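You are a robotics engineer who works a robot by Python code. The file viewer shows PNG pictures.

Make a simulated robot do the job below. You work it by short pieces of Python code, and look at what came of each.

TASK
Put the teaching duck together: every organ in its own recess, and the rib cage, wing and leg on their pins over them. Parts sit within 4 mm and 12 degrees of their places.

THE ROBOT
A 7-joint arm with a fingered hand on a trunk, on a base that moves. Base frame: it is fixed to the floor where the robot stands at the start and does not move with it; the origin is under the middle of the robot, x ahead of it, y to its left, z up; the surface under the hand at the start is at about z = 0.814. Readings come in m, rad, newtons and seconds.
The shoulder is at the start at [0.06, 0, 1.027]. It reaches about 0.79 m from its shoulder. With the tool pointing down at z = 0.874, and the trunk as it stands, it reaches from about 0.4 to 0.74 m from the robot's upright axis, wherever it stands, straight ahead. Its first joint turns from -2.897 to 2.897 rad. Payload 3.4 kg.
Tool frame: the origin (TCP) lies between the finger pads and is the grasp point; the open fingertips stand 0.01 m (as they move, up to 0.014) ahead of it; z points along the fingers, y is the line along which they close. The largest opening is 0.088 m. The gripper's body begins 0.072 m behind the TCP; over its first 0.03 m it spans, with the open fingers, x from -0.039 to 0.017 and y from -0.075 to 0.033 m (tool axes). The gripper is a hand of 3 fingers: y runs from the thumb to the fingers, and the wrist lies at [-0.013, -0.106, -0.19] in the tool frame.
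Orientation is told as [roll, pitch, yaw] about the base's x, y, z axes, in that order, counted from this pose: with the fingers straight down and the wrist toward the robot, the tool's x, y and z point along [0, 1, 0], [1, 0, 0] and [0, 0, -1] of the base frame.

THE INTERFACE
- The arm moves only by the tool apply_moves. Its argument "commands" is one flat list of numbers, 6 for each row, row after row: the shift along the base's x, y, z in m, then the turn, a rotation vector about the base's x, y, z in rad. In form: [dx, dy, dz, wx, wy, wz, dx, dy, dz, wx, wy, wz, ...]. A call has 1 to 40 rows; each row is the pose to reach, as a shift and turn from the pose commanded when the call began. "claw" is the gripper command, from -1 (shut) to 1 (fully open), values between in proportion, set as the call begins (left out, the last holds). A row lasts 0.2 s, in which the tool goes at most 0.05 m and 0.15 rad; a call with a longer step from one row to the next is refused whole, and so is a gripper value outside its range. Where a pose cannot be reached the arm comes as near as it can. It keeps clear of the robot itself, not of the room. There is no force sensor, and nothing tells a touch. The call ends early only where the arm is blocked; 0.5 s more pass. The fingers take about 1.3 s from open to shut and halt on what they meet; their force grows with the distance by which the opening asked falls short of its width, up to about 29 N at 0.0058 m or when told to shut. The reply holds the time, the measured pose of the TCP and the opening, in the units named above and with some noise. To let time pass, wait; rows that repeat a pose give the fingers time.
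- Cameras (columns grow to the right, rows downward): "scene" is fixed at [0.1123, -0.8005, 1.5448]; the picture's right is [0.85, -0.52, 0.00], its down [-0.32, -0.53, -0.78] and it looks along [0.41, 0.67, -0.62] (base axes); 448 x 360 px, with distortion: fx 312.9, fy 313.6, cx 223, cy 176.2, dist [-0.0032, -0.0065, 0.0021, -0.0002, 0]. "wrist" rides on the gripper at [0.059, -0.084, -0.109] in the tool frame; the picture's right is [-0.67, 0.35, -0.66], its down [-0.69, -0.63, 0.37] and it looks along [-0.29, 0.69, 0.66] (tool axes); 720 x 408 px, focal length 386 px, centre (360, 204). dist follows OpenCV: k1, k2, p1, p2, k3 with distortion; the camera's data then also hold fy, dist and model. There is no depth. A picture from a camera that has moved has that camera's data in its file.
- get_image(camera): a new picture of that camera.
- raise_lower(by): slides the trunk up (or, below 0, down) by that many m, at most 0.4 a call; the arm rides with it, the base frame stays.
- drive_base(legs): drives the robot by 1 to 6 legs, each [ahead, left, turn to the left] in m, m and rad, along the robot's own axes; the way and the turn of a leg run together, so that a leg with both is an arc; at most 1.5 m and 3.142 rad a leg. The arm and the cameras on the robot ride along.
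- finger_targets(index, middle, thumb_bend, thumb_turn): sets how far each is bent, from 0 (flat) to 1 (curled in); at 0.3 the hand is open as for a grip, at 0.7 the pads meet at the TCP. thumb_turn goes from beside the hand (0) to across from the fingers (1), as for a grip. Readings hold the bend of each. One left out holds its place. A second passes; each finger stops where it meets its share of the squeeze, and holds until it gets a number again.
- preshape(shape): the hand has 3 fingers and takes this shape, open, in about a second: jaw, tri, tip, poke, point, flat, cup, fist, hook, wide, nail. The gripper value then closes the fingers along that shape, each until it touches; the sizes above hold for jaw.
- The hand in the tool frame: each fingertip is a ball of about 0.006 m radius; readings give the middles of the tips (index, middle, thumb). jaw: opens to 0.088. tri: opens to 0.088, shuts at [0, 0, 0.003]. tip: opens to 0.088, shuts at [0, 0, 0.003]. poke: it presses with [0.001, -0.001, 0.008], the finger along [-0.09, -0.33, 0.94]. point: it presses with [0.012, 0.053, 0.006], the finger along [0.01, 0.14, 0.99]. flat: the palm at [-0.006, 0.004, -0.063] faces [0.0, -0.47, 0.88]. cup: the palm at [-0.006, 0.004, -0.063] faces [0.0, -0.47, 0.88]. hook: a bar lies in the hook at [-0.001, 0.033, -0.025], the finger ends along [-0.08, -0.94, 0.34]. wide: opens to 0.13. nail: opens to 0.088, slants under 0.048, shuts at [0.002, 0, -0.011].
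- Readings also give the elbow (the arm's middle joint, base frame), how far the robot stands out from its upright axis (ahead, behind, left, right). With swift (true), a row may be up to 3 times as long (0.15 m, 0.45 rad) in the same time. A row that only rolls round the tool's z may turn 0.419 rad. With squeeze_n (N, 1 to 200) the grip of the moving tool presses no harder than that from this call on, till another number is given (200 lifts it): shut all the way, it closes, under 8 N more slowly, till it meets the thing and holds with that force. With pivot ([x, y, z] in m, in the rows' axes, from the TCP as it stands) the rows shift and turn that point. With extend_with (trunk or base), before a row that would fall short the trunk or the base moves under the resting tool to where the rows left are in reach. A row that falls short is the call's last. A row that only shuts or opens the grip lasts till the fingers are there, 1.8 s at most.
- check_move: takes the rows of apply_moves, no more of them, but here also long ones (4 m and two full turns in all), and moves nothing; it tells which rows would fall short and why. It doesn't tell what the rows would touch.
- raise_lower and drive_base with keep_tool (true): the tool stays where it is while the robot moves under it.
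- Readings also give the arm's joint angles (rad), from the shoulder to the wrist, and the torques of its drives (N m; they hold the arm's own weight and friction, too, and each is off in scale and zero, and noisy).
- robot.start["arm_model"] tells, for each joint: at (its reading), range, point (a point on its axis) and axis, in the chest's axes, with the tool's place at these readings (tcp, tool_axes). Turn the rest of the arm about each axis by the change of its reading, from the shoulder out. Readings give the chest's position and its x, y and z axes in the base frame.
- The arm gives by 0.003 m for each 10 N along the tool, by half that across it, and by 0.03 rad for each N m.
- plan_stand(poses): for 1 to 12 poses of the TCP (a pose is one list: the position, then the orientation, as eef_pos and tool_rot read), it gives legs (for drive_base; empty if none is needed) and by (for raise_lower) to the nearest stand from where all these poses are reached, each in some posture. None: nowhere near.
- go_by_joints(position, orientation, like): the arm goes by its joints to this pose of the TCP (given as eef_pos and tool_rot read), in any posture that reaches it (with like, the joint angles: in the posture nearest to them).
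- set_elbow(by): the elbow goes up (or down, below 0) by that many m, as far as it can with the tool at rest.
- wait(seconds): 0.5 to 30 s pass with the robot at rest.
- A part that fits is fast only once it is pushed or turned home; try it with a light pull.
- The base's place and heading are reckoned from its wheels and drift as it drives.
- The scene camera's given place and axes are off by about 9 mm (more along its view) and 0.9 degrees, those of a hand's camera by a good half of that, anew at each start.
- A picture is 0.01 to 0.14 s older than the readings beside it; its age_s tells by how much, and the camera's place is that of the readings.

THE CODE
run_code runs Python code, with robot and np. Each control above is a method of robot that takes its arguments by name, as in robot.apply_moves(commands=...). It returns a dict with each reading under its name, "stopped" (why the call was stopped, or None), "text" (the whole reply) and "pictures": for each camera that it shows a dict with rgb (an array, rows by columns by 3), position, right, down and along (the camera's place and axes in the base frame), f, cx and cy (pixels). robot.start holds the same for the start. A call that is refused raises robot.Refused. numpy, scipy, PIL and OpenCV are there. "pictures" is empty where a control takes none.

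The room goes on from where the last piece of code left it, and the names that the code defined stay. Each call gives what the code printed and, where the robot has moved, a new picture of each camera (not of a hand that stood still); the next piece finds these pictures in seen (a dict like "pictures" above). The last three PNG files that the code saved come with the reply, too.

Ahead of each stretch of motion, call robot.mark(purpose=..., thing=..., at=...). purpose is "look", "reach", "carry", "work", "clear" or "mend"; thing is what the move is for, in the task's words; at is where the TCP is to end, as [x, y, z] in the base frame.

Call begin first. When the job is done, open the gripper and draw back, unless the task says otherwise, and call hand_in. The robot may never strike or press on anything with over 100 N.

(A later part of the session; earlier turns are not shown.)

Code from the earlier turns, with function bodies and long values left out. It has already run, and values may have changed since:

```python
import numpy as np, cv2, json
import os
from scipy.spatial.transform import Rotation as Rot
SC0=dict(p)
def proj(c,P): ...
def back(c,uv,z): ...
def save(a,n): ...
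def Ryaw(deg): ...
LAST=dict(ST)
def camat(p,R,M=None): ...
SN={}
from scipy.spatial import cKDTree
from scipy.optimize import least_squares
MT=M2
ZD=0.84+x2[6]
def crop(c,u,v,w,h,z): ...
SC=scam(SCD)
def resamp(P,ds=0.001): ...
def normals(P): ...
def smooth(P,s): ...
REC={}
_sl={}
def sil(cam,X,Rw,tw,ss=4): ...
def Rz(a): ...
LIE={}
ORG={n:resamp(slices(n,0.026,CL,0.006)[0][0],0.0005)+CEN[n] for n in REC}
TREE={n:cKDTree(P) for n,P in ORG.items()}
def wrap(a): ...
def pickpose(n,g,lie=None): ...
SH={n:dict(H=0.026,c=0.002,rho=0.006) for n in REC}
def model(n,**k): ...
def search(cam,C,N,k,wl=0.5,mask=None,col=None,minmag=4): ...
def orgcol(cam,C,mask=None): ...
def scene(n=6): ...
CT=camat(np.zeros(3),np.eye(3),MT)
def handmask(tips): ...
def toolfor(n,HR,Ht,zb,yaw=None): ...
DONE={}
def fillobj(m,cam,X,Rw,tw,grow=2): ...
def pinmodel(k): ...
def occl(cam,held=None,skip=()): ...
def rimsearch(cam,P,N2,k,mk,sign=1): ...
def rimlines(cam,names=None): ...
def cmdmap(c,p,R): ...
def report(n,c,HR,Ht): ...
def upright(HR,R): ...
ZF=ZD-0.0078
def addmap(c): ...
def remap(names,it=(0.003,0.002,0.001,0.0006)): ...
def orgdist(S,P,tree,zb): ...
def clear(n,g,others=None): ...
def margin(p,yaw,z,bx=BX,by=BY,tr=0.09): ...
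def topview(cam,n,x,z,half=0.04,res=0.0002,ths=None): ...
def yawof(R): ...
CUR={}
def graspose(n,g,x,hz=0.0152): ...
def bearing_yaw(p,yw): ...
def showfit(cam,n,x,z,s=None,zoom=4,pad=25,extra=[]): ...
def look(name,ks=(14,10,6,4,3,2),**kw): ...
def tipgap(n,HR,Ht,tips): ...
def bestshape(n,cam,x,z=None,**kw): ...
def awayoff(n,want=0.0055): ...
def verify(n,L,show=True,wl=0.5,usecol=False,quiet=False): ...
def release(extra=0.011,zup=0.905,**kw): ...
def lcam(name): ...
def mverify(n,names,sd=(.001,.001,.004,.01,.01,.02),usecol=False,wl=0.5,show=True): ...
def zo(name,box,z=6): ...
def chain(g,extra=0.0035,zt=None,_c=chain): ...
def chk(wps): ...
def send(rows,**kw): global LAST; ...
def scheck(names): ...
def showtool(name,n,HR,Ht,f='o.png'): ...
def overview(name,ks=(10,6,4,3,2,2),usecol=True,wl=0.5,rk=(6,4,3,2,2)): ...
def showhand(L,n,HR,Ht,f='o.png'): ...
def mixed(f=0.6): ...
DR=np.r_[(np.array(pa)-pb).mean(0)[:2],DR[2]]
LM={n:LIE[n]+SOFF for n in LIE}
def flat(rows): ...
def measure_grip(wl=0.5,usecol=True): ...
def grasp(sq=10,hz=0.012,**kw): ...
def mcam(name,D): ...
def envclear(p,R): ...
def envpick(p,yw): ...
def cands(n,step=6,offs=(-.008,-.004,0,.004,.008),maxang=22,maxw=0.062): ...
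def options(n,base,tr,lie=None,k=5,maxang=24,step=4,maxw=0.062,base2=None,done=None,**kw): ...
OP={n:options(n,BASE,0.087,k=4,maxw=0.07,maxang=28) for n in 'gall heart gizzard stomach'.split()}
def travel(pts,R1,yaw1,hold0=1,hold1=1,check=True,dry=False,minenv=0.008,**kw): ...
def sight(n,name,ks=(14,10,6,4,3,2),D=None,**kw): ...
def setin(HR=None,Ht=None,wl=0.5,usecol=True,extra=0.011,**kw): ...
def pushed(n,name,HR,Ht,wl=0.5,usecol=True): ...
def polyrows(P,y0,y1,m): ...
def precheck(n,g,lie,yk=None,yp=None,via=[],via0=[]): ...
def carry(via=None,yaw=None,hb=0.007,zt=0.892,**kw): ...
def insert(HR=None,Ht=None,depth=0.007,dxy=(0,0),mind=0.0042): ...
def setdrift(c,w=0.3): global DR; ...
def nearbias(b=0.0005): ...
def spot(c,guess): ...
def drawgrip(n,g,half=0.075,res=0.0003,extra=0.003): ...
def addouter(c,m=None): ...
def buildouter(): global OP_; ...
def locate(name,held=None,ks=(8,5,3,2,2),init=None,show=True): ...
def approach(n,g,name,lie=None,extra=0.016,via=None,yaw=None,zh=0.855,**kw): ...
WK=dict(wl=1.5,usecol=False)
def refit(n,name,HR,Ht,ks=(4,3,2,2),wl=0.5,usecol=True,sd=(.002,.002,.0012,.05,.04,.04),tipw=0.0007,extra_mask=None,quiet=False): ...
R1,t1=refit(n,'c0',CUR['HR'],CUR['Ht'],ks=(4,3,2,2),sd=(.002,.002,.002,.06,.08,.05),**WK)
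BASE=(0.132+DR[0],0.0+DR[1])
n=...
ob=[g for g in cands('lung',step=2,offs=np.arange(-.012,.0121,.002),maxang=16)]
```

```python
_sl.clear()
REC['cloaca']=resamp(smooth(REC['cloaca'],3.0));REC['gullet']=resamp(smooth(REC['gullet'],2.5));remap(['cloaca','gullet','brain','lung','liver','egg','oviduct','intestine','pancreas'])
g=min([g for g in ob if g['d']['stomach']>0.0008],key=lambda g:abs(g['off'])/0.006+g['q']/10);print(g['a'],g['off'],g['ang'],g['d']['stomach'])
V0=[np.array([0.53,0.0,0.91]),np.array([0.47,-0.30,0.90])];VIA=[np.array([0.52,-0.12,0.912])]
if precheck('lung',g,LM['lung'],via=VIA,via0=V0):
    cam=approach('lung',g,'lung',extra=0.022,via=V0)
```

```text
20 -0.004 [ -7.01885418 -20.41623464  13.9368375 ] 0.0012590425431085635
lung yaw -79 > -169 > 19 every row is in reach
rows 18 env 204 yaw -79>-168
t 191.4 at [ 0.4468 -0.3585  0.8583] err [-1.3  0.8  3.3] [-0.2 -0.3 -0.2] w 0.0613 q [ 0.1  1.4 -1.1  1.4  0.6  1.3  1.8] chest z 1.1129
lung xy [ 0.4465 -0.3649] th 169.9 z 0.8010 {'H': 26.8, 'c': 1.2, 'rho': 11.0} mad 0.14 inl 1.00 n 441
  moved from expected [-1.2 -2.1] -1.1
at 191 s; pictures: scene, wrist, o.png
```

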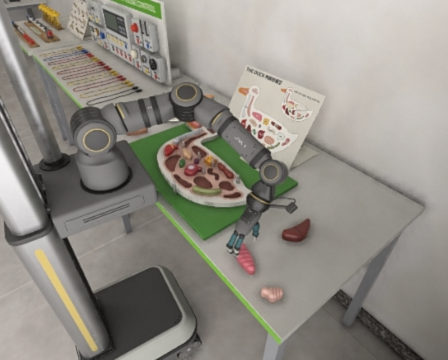

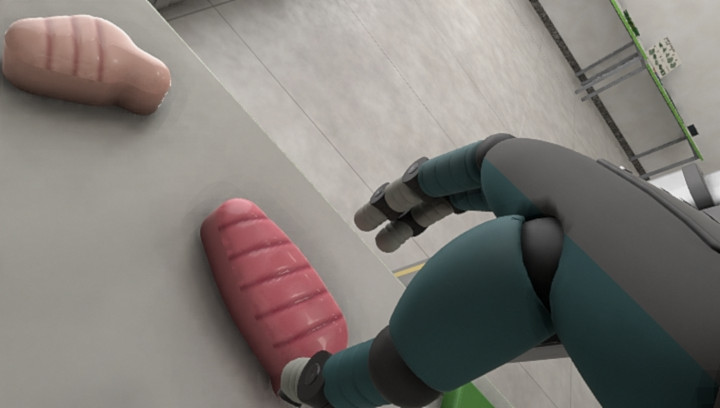

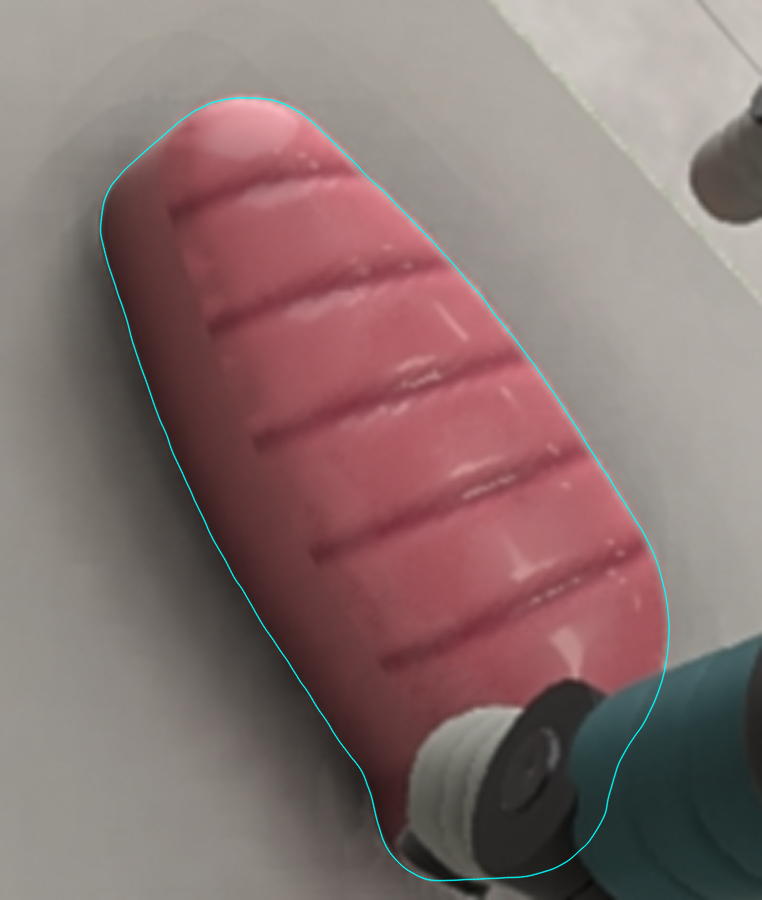

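```python
sight('brain','lung_h')
g=[g for g in cands('lung',step=2,offs=(-0.008,),maxang=16) if g['a']==14][0];print(g['ang'],g['d']['stomach']);CUR['g']=g
def realclear(n,HR,Ht,tips=None,extra=0.0):
    tips=np.array(LAST['fingertips'] if tips is None else tips);p,R=toolfor(n,HR,Ht,ZD-0.005);u=R[:2,1]/np.linalg.norm(R[:2,1])
    g=dict(c=p[:2],psi=np.arctan2(u[1],u[0]),t=tips[:,1]);S=chain(g,extra);S[:,2]+=(p[2]-0.003)-(ZD+0.0072)
    d={m:orgdist(S,ORG[m],TREE[m],ZF) for m in DONE if m!=n};m=min(d,key=d.get);return m,round(d[m]*1e3,1)
if grasp(hz=0.013,sq=12):
    print(realclear('lung',CUR['HR'],CUR['Ht']),realclear('lung',CUR['HR'],CUR['Ht'],extra=0.0045))
    L=carry(via=VIA,yaw=14,hb=0.007)
```

```text
brain xy [ 0.4446 -0.4881] th -125.9 z 0.8010 {'H': 27.3, 'c': 1.2, 'rho': 11.0} mad 0.35 inl 0.87 n 454
  vs plan [-0.8 -2.4] 0.1
[ -8.04296341 -14.93761468  14.10593034] 0.0012162109622888308
t 193.6 at [ 0.448  -0.3567  0.8165] err [-0.   1.5  1.7] [-0.3 -0.2 -0. ] w 0.0613 q [ 0.1  1.5 -1.1  1.3  0.6  1.3  2. ] chest z 1.1129
t 195.8 at [ 0.4468 -0.3565  0.8172] err [-1.2  1.7  2.4] [-0.3 -0.2 -0. ] w 0.0314 q [ 0.1  1.5 -1.1  1.3  0.6  1.3  2. ] chest z 1.1129
lung xy [ 0.4487 -0.3645] th 171.4 z 0.8010 {'H': 23.5, 'c': 1.2, 'rho': 6.0} mad 0.18 inl 0.90 n 413
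  pushed [2.2 0.4] 1.5 Ht [ 7.5 -1.3 15.7]
in hand change mm [-0.1  0.7  1.1] deg [ 0.6  0.5 -0. ] grow px 0.2 bottom moved [-0.   0.5  1. ] gaps [-2.4 -2.7 -2.5] h [14.1 12.7 15.2] mad 0.18 inl 1.00 n 412
grip ok True tilt 0.5
('stomach', np.float64(5.5)) ('stomach', np.float64(2.7))
rows 30 env 173 yaw -175>12
t 203.1 at [0.5704 0.1329 0.8569] err [-0.6  2.3  2.4] [ 0.3 -0.1 -0.2] w 0.0311 q [-0.8  0.6 -0.5  2.3 -0.3 -0.3  0.6] chest z 1.1145
in hand change mm [-0.2 -0.2  0.1] deg [-1.2 -1.1 -2. ] grow px 0.3 bottom moved [-0.5 -0.2  0.3] gaps [-3.2 -2.6 -2.6] h [13.7 13.6 15.8] mad 0.18 inl 1.00 n 406
locate d mm [-0.1 -0.8  1.6] deg [-0.09 -0.03 -0.04] mad 0.15 inl 0.99 n 506
drift [-1.   1.5] -0.13 dz 3.3
lung off mm [-0.54  0.4 ] bottom over top mm 8.1 rot deg [ 0.2 -0.  -0.3]
lung off mm [-0.61 -0.08] bottom over top mm 7.8 rot deg [-0.6 -1.5  1.7]
at 203 s; pictures: scene, wrist, g.png, o.png
```

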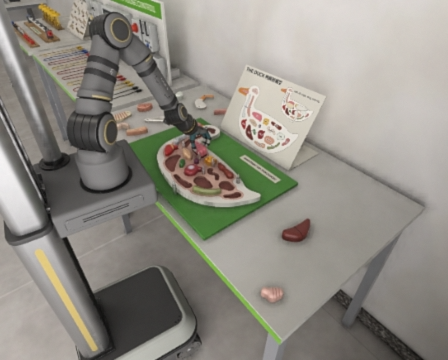

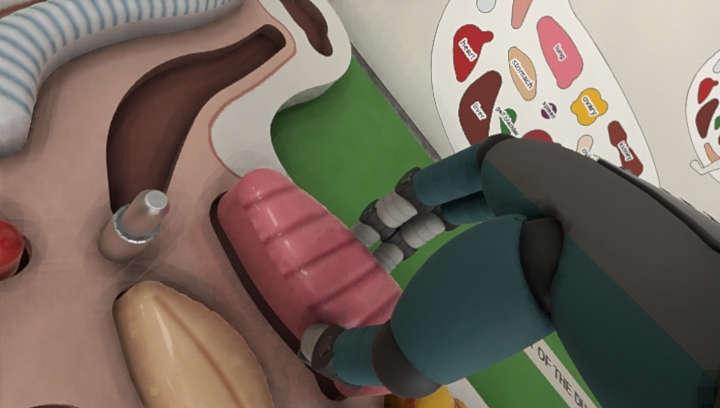

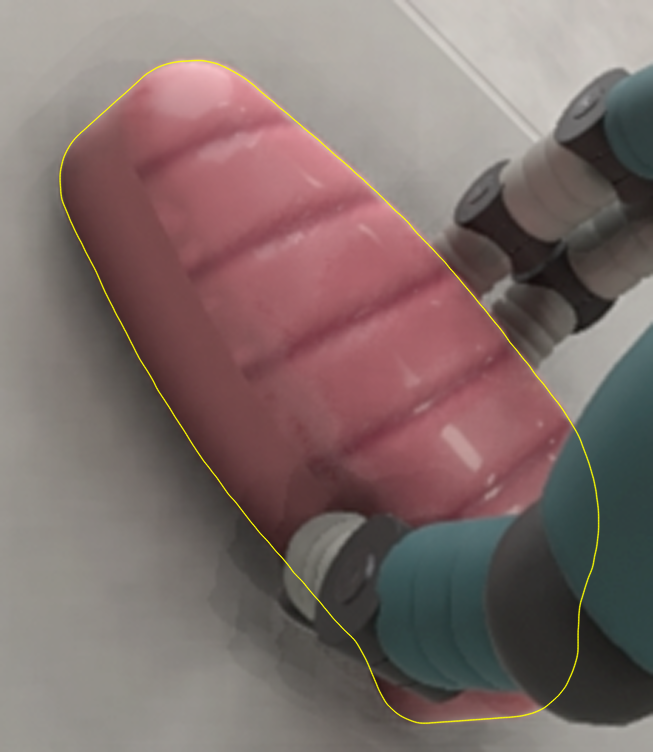

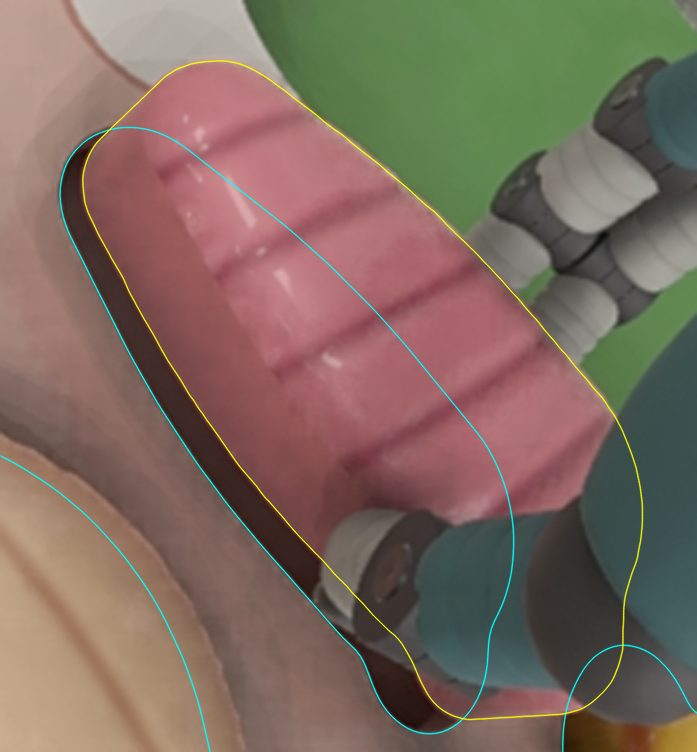

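```python
L=setin(dxy=nearbias(0.0003),extra=0.008)
LIVG=[g for g in cands('liver',step=2,offs=np.arange(-.016,.0001,.002),maxang=20) if g['d']['gall']>0.0015 and g['d']['heart']>0.002 and 130<g['a']<175]
LIVG.sort(key=lambda g:g['q']/10+abs(g['off'])/0.008)
for g in LIVG[:5]:print(g['a'],round(g['off']*1e3),np.round(g['ang']),round(g['d']['gall']*1e3,1))
```

```text
t 204.5 at [0.5708 0.1321 0.8417] err [-0.6  1.6  2.1] [ 0.  -0.1  0. ] w 0.0306 q [-0.8  0.6 -0.5  2.3 -0.3 -0.3  0.6] chest z 1.1145
locate d mm [ 1.4 -0.8  1.7] deg [-0.12 -0.06  0.02] mad 0.17 inl 0.99 n 415
lung off mm [0.62 0.15] bottom over top mm -6.5 rot deg [-0.3 -0.2  0.2]
outline shift px: median 0.6, 20/80% -0.0 1.0, n 159
t 205.7 at [0.571  0.1316 0.8415] err [-0.4  1.1  1.9] [ 0.  -0.1  0. ] w 0.0416 q [-0.8  0.6 -0.5  2.3 -0.3 -0.3  0.6] chest z 1.1145
t 207.2 at [0.5714 0.1322 0.9088] err [0.  1.7 3.8] [0.2 0.2 0. ] w 0.0412 q [-0.8  0.3 -0.5  2.3 -0.4 -0.1  0.6] chest z 1.1145
locate d mm [ 1.1 -1.2  1.6] deg [-0.06  0.05  0.12] mad 0.13 inl 0.99 n 564
seat lung mm [ 0.4 -0.1  1.3] deg [1.2 0.1 0. ] mad 0.12 n 225
150 -10 [ -5. -18.  14.] 1.8
152 -10 [ -6. -23.  16.] 2.7
154 -8 [ -1. -18.  20.] 2.0
148 -12 [ -5. -23.  15.] 2.5
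154 -10 [ -1. -20.  18.] 3.7
at 207 s; pictures: scene, wrist, v.png
```

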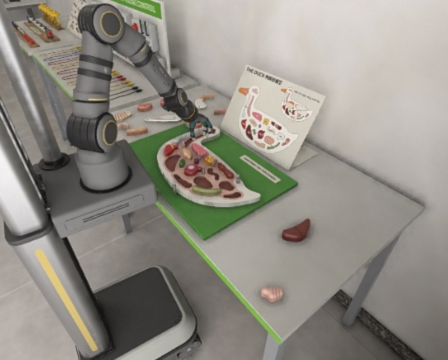

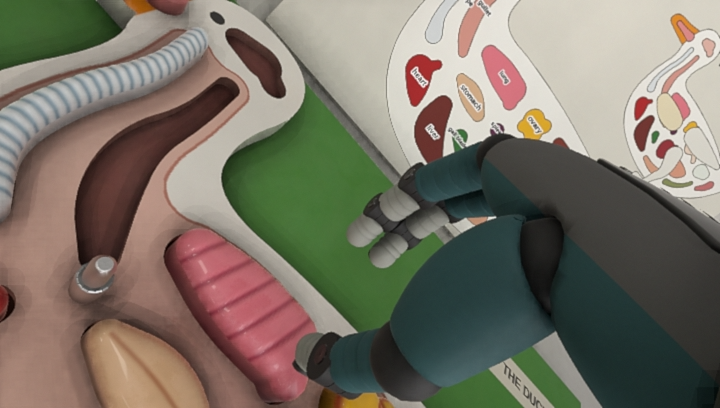

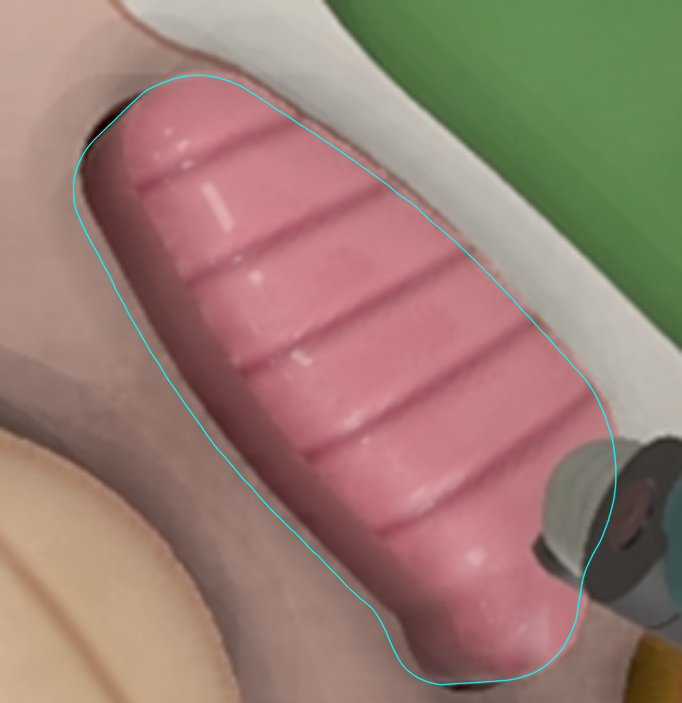

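```python
g=LIVG[0]
V0=[np.array([0.62,-0.1,0.91]),np.array([0.635,-0.31,0.90])];VIA=[np.array([0.60,-0.1,0.912])]
if precheck('liver',g,LM['liver'],via=VIA,via0=V0):
    cam=approach('liver',g,'liver',extra=0.022,via=V0)
```

```text
liver yaw 10 > -81 > 149 every row is in reach
rows 16 env 187 yaw 10>-80
t 211.2 at [ 0.6366 -0.3722  0.8592] err [0.2 0.2 4.2] [ 0.  -0.4  0. ] w 0.0678 q [ 0.2  1.1 -0.6  1.3 -0.   0.5  1. ] chest z 1.1151
liver xy [ 0.6405 -0.3673] th 128.8 z 0.8010 {'H': 26.7, 'c': 1.2, 'rho': 11.0} mad 0.11 inl 0.99 n 506
  moved from expected [-4.4  0.7] -0.3
at 211 s; pictures: scene, wrist, o.png
```

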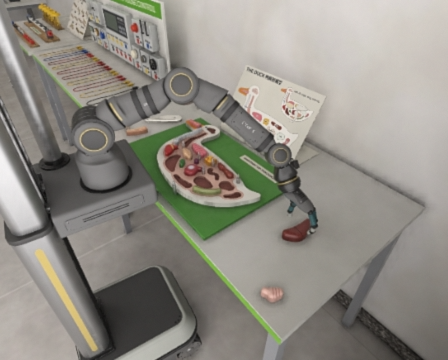

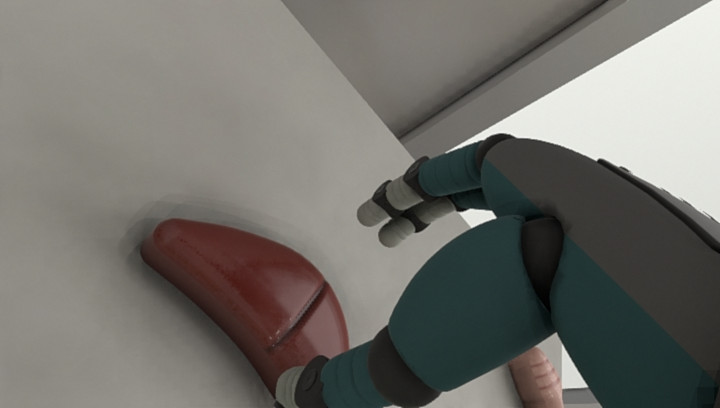

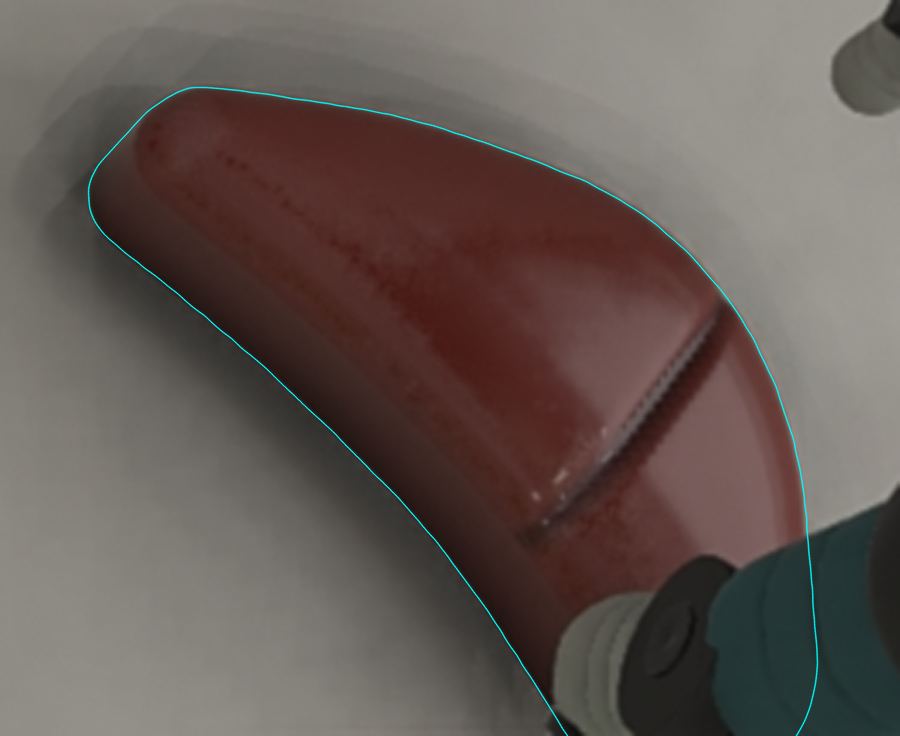

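```python
if grasp(hz=0.013,sq=14):
    print(realclear('liver',CUR['HR'],CUR['Ht']),realclear('liver',CUR['HR'],CUR['Ht'],extra=0.0045))
    L=carry(via=VIA,yaw=150,hb=0.009)
```

```text
t 212.4 at [ 0.632  -0.3702  0.8185] err [-0.5  1.6  4.4] [ 0.  -0.4  0.2] w 0.0678 q [ 0.2  1.2 -0.6  1.3 -0.   0.4  1.1] chest z 1.1151
t 214.5 at [ 0.6327 -0.3706  0.8173] err [0.2 1.2 3.2] [-0.1 -0.4  0.2] w 0.0389 q [ 0.2  1.2 -0.6  1.3 -0.   0.4  1.1] chest z 1.1151
liver xy [ 0.6396 -0.3652] th 130.8 z 0.8010 {'H': 24.6, 'c': 1.2, 'rho': 8.0} mad 0.19 inl 0.97 n 442
  pushed [-0.8  2.1] 2.1 Ht [ 8.1 -4.8 15.1]
in hand change mm [0.2 0.5 0.8] deg [-0.7  0.6 -0.4] grow px -0.1 bottom moved [0.3 0.6 0.8] gaps [-3.3 -0.5 -1.7] h [12.5 12.9 14.1] mad 0.14 inl 0.99 n 445
grip ok True tilt 0.7
('gall', np.float64(2.5)) ('gall', np.float64(0.7))
rows 35 env 199 yaw -81>147
t 222.2 at [0.4505 0.1375 0.858 ] err [0.1 0.1 2.4] [-0.2  0.1  0. ] w 0.0379 q [ 0.8  1.4  1.3  2.  -0.9  1.2 -1.6] chest z 1.1138
in hand change mm [-0.  -0.4  0.6] deg [ 0.6 -3.9 -1. ] grow px 0.1 bottom moved [-1.  -0.7  1.1] gaps [-2.8 -1.7 -2.8] h [13.8 13.3 13.7] mad 0.13 inl 1.00 n 430
locate d mm [ 1.4 -1.5  1.4] deg [-0.04  0.01  0.27] mad 0.15 inl 1.00 n 194
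drift [-0.4  0.8] -0.05 dz 3.4
liver off mm [ 0.55 -0.9 ] bottom over top mm 10.2 rot deg [-0.3  0.1  0.3]
liver off mm [ 1.64 -0.41] bottom over top mm 9.1 rot deg [ 2.6 -2.5  1.3]
at 222 s; pictures: scene, wrist, g.png, o.png
```

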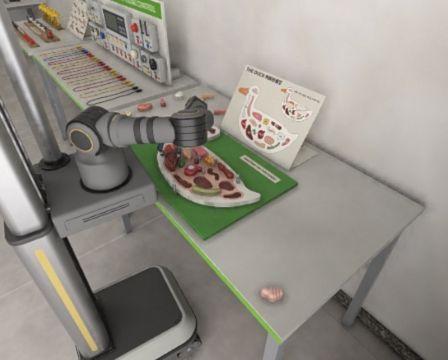

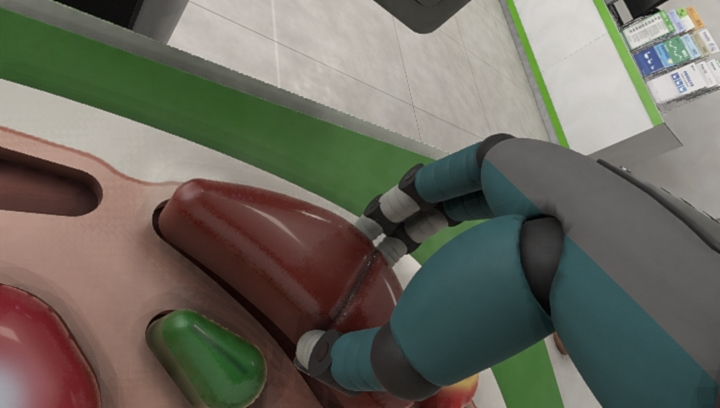

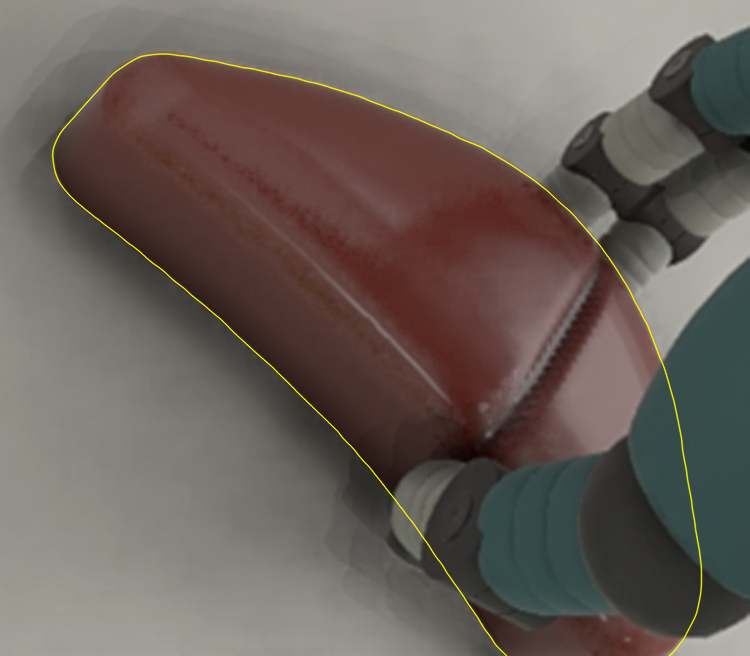

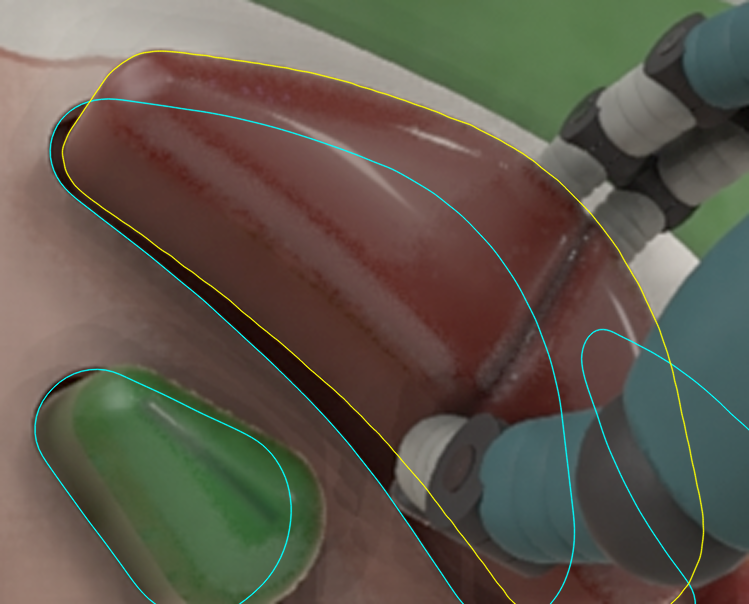

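```python
L=setin(dxy=nearbias(0.0003),extra=0.008)
```

```text
t 223.4 at [0.4496 0.1411 0.8431] err [-0.1  2.8  3.8] [-0.1  0.1  0.3] w 0.0379 q [ 0.7  1.5  1.3  1.9 -0.9  1.2 -1.6] chest z 1.1139
locate d mm [ 1.3 -1.5  1.8] deg [-0.03  0.03  0.08] mad 0.13 inl 1.00 n 151
liver off mm [0.94 0.02] bottom over top mm -5.6 rot deg [ 0.1 -0.1  0.1]
outline shift px: median 0.4, 20/80% 0.2 3.3, n 216
NOT RELEASED
at 223 s; pictures: scene, wrist, o.png
```

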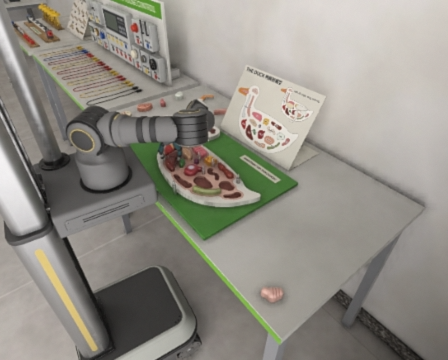

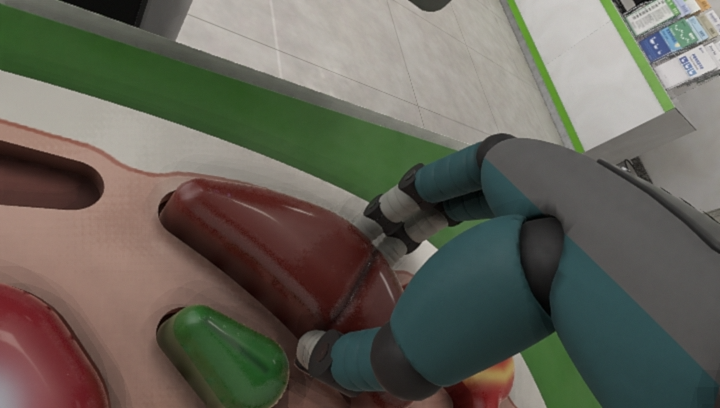

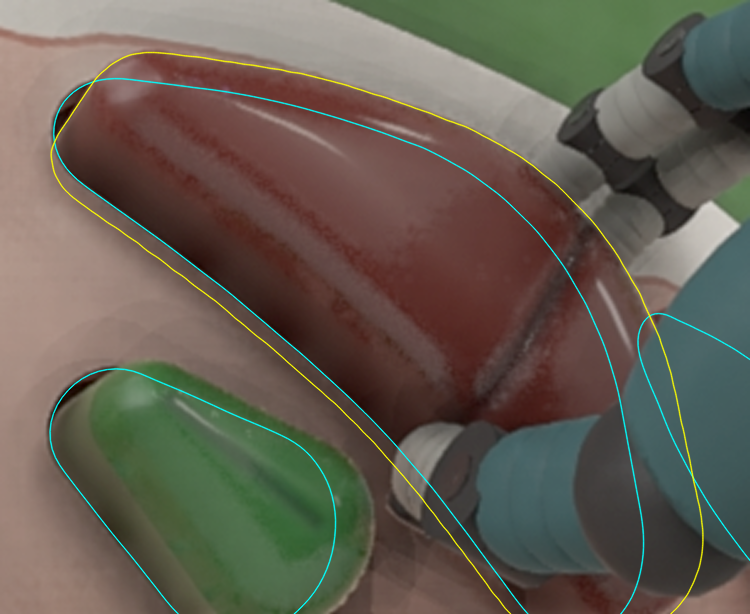

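```python
os.remove('o.png');L=release(extra=0.008,usecol=True)
OP['brain']=options('brain',BASE,0.087,k=2);g=OP['brain'][0]
V0=[np.array([0.52,-0.15,0.91]),np.array([0.46,-0.43,0.90])];VIA=[np.array([0.58,-0.15,0.912])]
precheck('brain',g,LM['brain'],via=VIA,via0=V0)
```

```text
t 224.6 at [0.4493 0.1411 0.8429] err [-0.4  2.8  3.6] [-0.1  0.1  0.3] w 0.0502 q [ 0.7  1.5  1.3  1.9 -0.9  1.2 -1.6] chest z 1.1138
t 226.1 at [0.4493 0.1406 0.9089] err [-0.4  2.3  3.9] [-0.2 -0.1  0.1] w 0.0498 q [ 0.8  1.4  1.4  2.  -0.8  1.3 -1.6] chest z 1.1142
locate d mm [ 1.4 -1.3  1.7] deg [-0.02  0.02  0.12] mad 0.11 inl 1.00 n 183
seat liver mm [ 0.2 -0.6  1.2] deg [ 1.9 -0.1  0.6] mad 0.30 n 259
brain 0 pick -97 place 28 o0 w28 q10 pin134 windp23 reach 95/102 env 44 s1.8
brain 1 pick -125 place 0 o0 w28 q13 pin137 windp12 reach 56/95 env 42 s2.0
brain yaw 146 > -97 > 27 every row is in reach
at 226 s; pictures: scene, wrist, v.png
```

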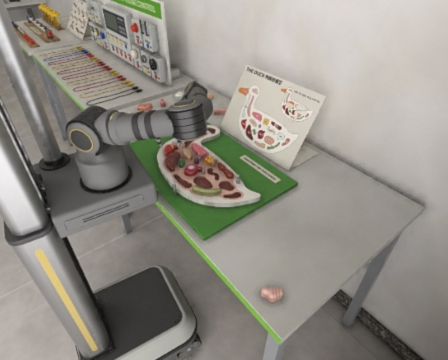

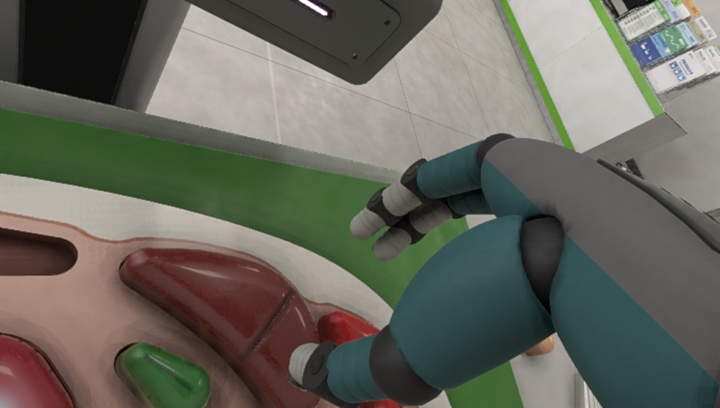

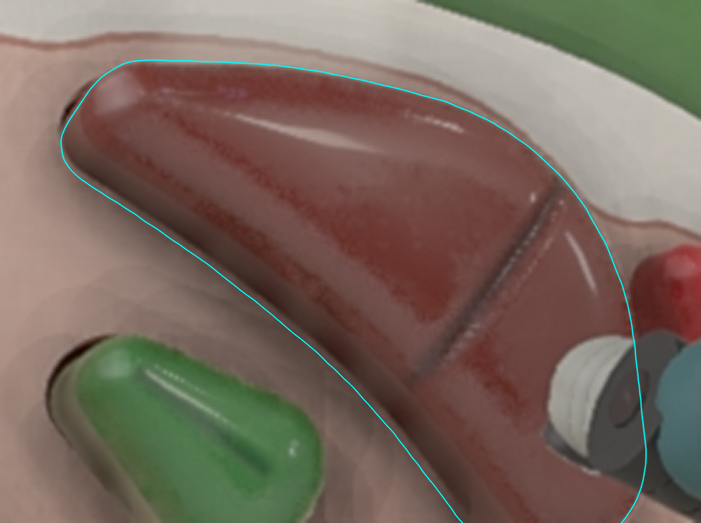

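```python
cam=approach('brain',g,'brain',extra=0.02,via=V0)
```

```text
rows 33 env 281 yaw 146>-97
t 233.2 at [ 0.4448 -0.4893  0.8585] err [-1.4  0.9  3.5] [-0.  -0.2  0.3] w 0.0486 q [ 0.5  1.  -0.7  1.5  0.2  0.3  0.8] chest z 1.1167
brain xy [ 0.4447 -0.4904] th -125.9 z 0.8010 {'H': 27.9, 'c': 1.2, 'rho': 11.0} mad 0.26 inl 0.98 n 294
  moved from expected [-0.9 -1.5] -0.0
at 233 s; pictures: scene, wrist, o.png
```

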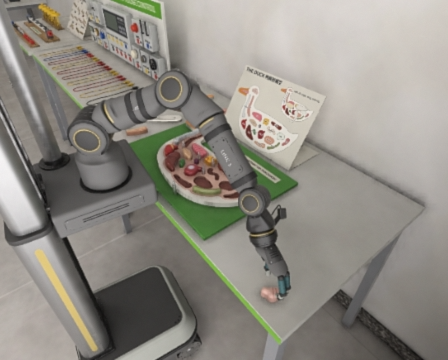

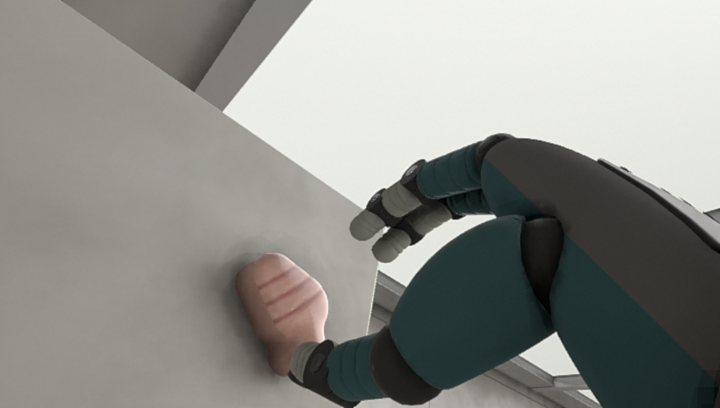

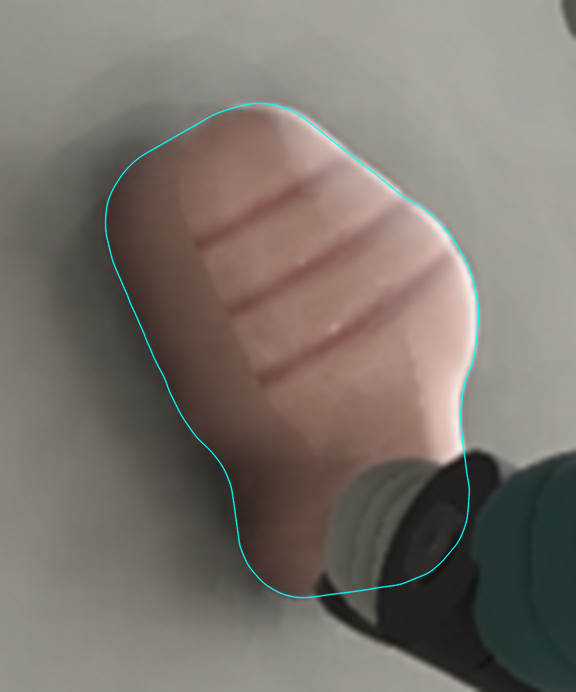

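```python
if grasp(hz=0.013,sq=10): L=carry(via=VIA,yaw=28,hb=0.007)
```

```text
t 234.5 at [ 0.4472 -0.4921  0.8179] err [ 0.5 -0.1  3.4] [-0.2  0.  -0.1] w 0.0486 q [ 0.5  1.1 -0.6  1.4  0.2  0.3  0.8] chest z 1.1167
t 236.1 at [ 0.4464 -0.4906  0.8181] err [-0.3  1.4  3.6] [-0.2  0.  -0.1] w 0.023 q [ 0.5  1.1 -0.6  1.4  0.2  0.3  0.8] chest z 1.1167
brain xy [ 0.445  -0.4872] th -123.0 z 0.8010 {'H': 24.4, 'c': 1.2, 'rho': 6.0} mad 0.13 inl 0.98 n 155
  pushed [0.3 3.2] 2.9 Ht [-2.1 -3.7 16.3]
in hand change mm [-0.2  0.2  0.4] deg [0.4 0.5 0.2] grow px -0.0 bottom moved [-0.   0.1  0.4] gaps [-1.9 -1.  -2. ] h [13.3 13.5 13.5] mad 0.12 inl 0.97 n 154
grip ok True tilt 0.7
rows 25 env 48 yaw -98>24
t 242.2 at [0.6961 0.2613 0.8582] err [0.6 0.8 3.8] [ 0.2 -0.  -0. ] w 0.0236 q [-0.5  0.9  0.   1.5 -0.3  0.1  0.3] chest z 1.1146
in hand change mm [-0.4  0.4  0.2] deg [ 1.1 -0.4  0.6] grow px 0.1 bottom moved [-0.5  0.2  0.1] gaps [-1.6 -1.4 -3. ] h [14.7 13.9 14.1] mad 0.16 inl 0.98 n 196
locate d mm [-0.1 -1.   1.6] deg [ 0.02 -0.02 -0.09] mad 0.24 inl 0.99 n 176
drift [-0.8  0.9] -0.09 dz 4.0
brain off mm [-0.25  0.16] bottom over top mm 8.8 rot deg [ 0.3  0.  -0.1]
brain off mm [ 0.08 -0.19] bottom over top mm 8.7 rot deg [-0.5  0.9 -0.8]
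at 242 s; pictures: scene, wrist, g.png, o.png
```

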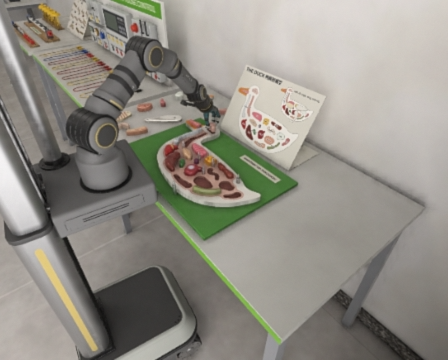

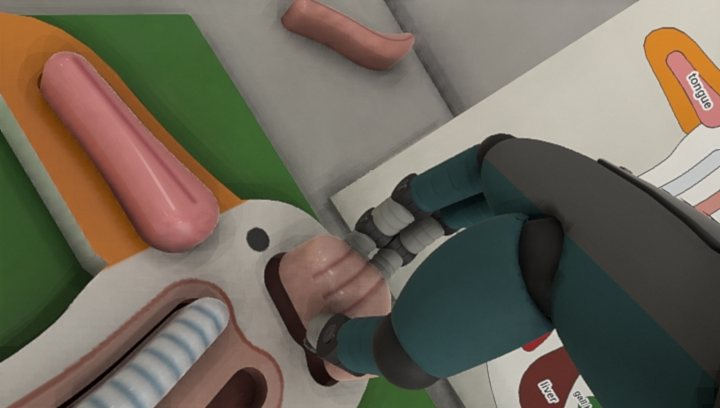

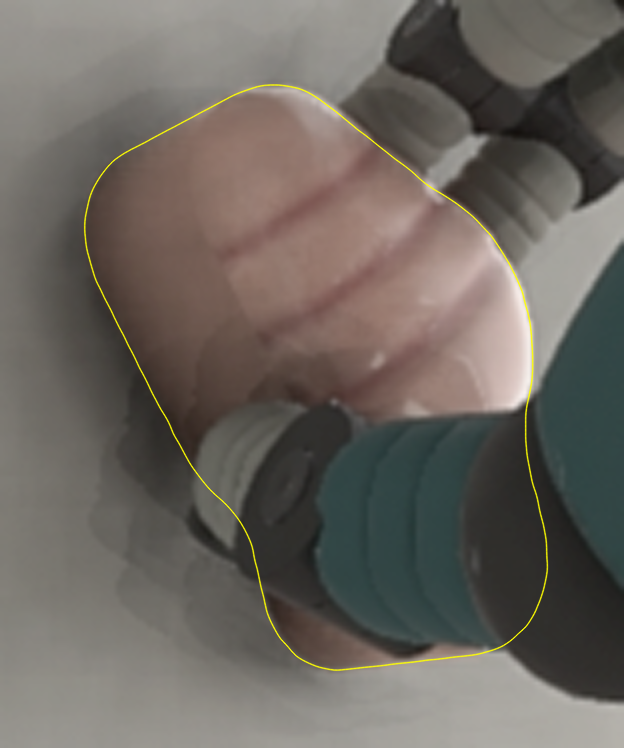

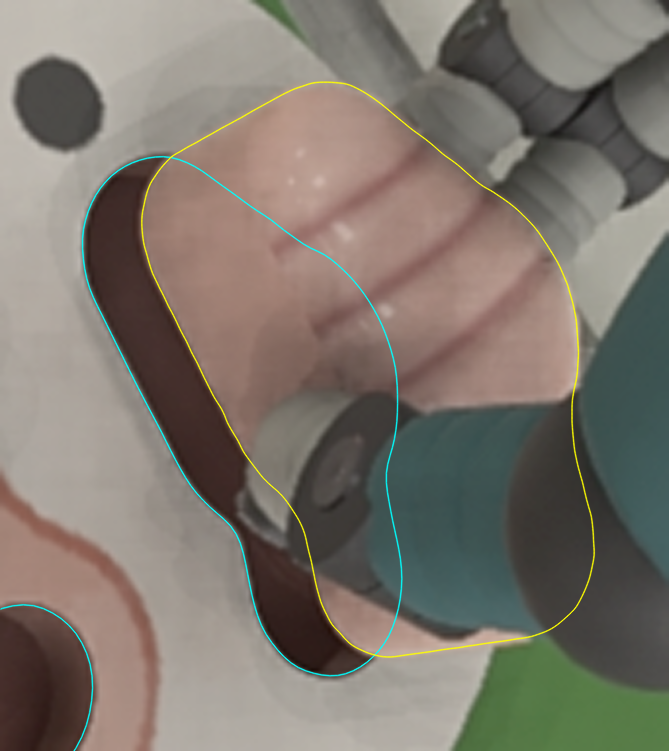

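```python
L=setin(dxy=nearbias(0.0003),extra=0.011)
s=scene(10);save(np.vstack([crop(SC,95,80,145,60,10),crop(s,95,80,145,60,10)]),'c.png')
```

```text
t 243.3 at [0.695  0.2617 0.8419] err [0.  1.  3.1] [0.4 0.3 0.3] w 0.0236 q [-0.4  0.9  0.   1.5 -0.3  0.   0.3] chest z 1.1146
locate d mm [-0.6 -0.8  2.6] deg [ 0.04 -0.01 -0.04] mad 0.31 inl 0.99 n 93
brain off mm [-1.21  0.48] bottom over top mm -6.1 rot deg [0.1 0.2 0.2]
outline shift px: median 0.1, 20/80% -0.5 0.3, n 46
t 244.5 at [0.6943 0.2625 0.8427] err [-0.7  1.8  3.9] [0.3 0.4 0.1] w 0.0334 q [-0.4  0.9  0.   1.5 -0.3  0.   0.3] chest z 1.1146
t 246.1 at [0.694  0.2617 0.9073] err [-1.   1.   2.3] [0.3 0.4 0.1] w 0.0356 q [-0.4  0.8  0.1  1.6 -0.3  0.2  0.3] chest z 1.1146
locate d mm [ 0.5 -0.9  1.9] deg [ 0.01 -0.02 -0.02] mad 0.30 inl 0.92 n 120
seat brain mm [-0.1  0.1  0.8] deg [-0.   1.7 -0.6] mad 0.35 n 179
at 246 s; pictures: scene, wrist, v.png, c.png
```

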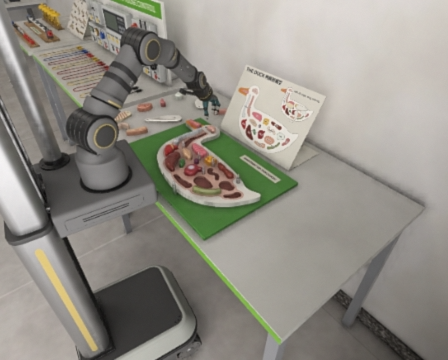

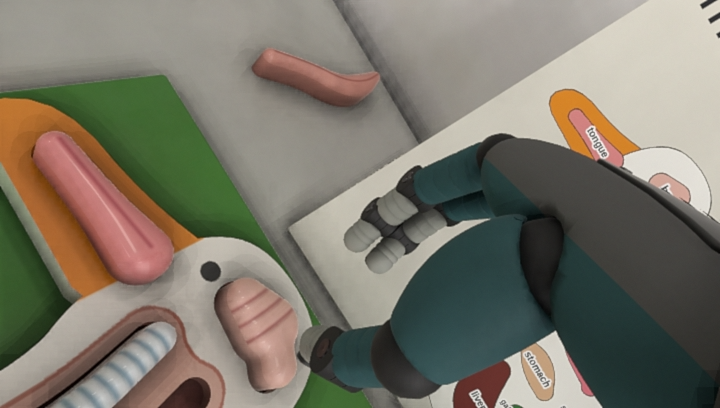

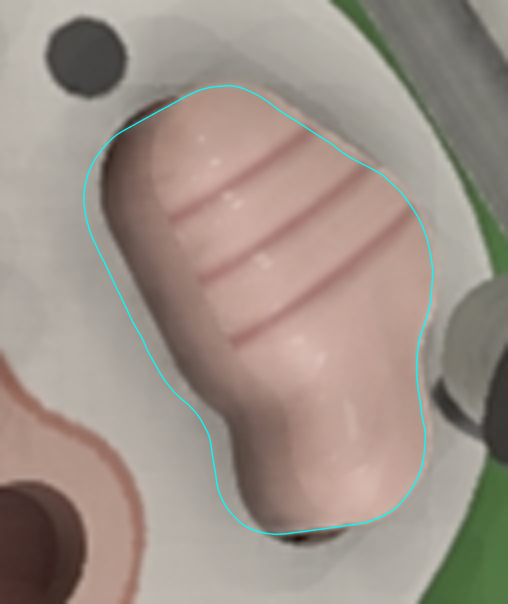

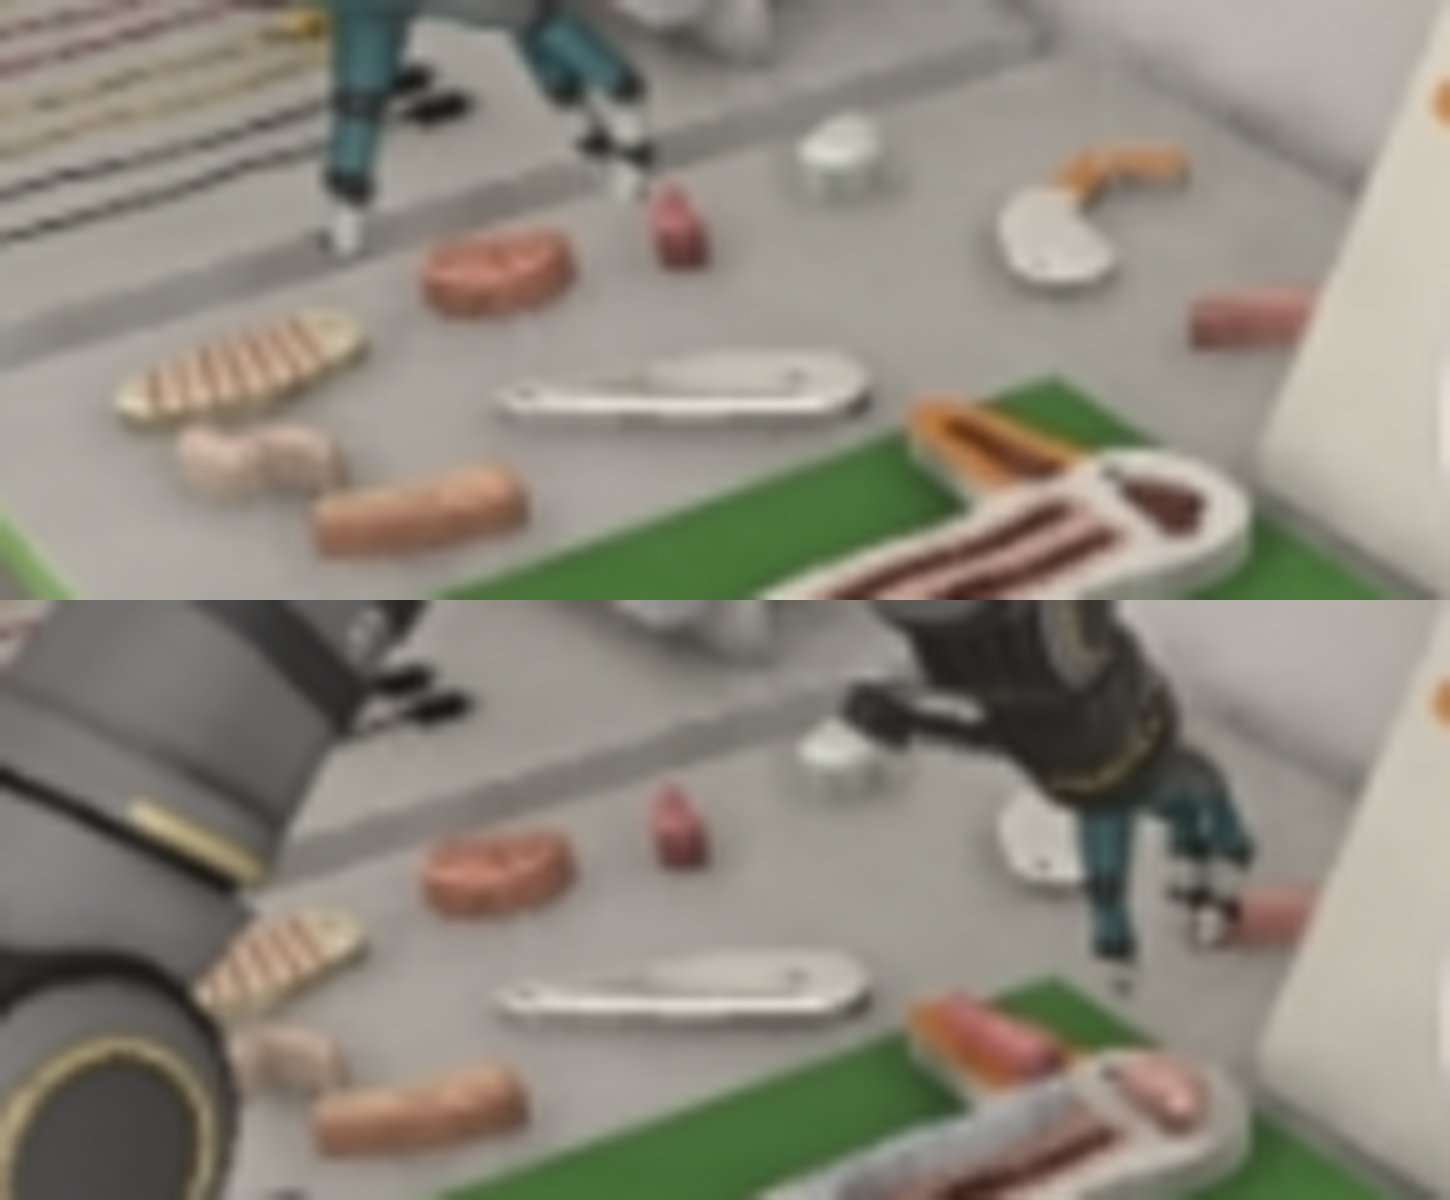

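```python
def preview(p,R,z=0.815):
    c=camat(np.array(p),R,MT);uu,vv=np.meshgrid(np.arange(720.),np.arange(408.))
    P=back(c,np.stack([uu,vv],-1),z);uv=proj(SC,P).astype(np.float32)
    o=cv2.remap(SC0['rgb'],uv[...,0],uv[...,1],cv2.INTER_LINEAR);o[handmask(LAST['fingertips'])>0]//=4;return o
cs=[((0.50,0.45,1.0),60),((0.47,0.50,1.0),20),((0.45,0.50,1.0),90),((0.50,0.42,1.0),90),((0.42,0.52,0.98),0),((0.44,0.46,1.02),45)]
o=[cv2.resize(preview(p,Ryaw(a)),None,fx=.65,fy=.65) for p,a in cs]
save(np.vstack([np.hstack(o[:3]),np.hstack(o[3:])]),'o.png')
for n in 'oviduct intestine pancreas cloaca egg'.split():
    for k in (0,1):
        if k and n=='pancreas':continue
        x=LIE[n]+[0,0,np.pi*k];b=[]
        gs=[g for g in cands(n,step=6,offs=(-.004,0,.004),maxang=22) if g['dp']>0.003 and min(v for m,v in g['d'].items() if m in DONE or m=='none')>-0.002]
        for B in [(x_,y_) for x_ in (0.08,0.13,0.18,0.23) for y_ in (0.0,0.1,0.2,0.27,0.33)]:
            m=max(min(margin(*pickpose(n,g,x),0.817,*B,0.087),margin(g['c'],g['a'],0.842,*B,0.087)) for g in gs)
            b.append(int(m*1e3))
        print(n,round(np.degrees(x[2])),np.array(b).reshape(4,5).tolist())
```

```text
oviduct 57 [[81, 114, 85, 57, 30], [32, 70, 84, 25, -16], [-15, 29, 72, 7, -51], [-62, 22, 71, 6, -53]]
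oviduct 237 [[56, 100, 85, 54, 22], [89, 146, 89, 24, -20], [96, 98, 61, 8, -47], [49, 49, 35, 7, -52]]
intestine 69 [[-89, -6, 69, 118, 141], [-66, 11, 85, 136, 141], [-62, 1, 83, 139, 126], [-103, -27, 53, 115, 91]]
intestine 249 [[-92, -9, 46, 28, -1], [-68, 17, 83, 72, 39], [-47, 41, 87, 113, 78], [-28, -7, 55, 115, 86]]
pancreas 69 [[-12, 35, 88, 71, 70], [-59, 25, 47, 21, 21], [-48, -19, 11, -27, -28], [-69, -69, -10, -74, -78]]
cloaca -82 [[-162, -81, -36, -71, -72], [-137, -52, -7, -44, -27], [-115, -27, 18, -14, 9], [-89, -5, 42, 25, 42]]
cloaca 98 [[-163, -86, -11, 35, 26], [-132, -57, 20, 71, 60], [-102, -24, 50, 104, 90], [-76, 5, 81, 134, 118]]
egg -60 [[-257, -184, -117, -75, -78], [-226, -150, -80, -38, -40], [-196, -118, -44, -5, -4], [-168, -87, -11, 18, 25]]
egg 120 [[-259, -187, -120, -77, -45], [-228, -152, -83, -38, -3], [-198, -120, -47, 0, 36], [-171, -89, -13, 35, 74]]
at 246 s; pictures: o.png
```

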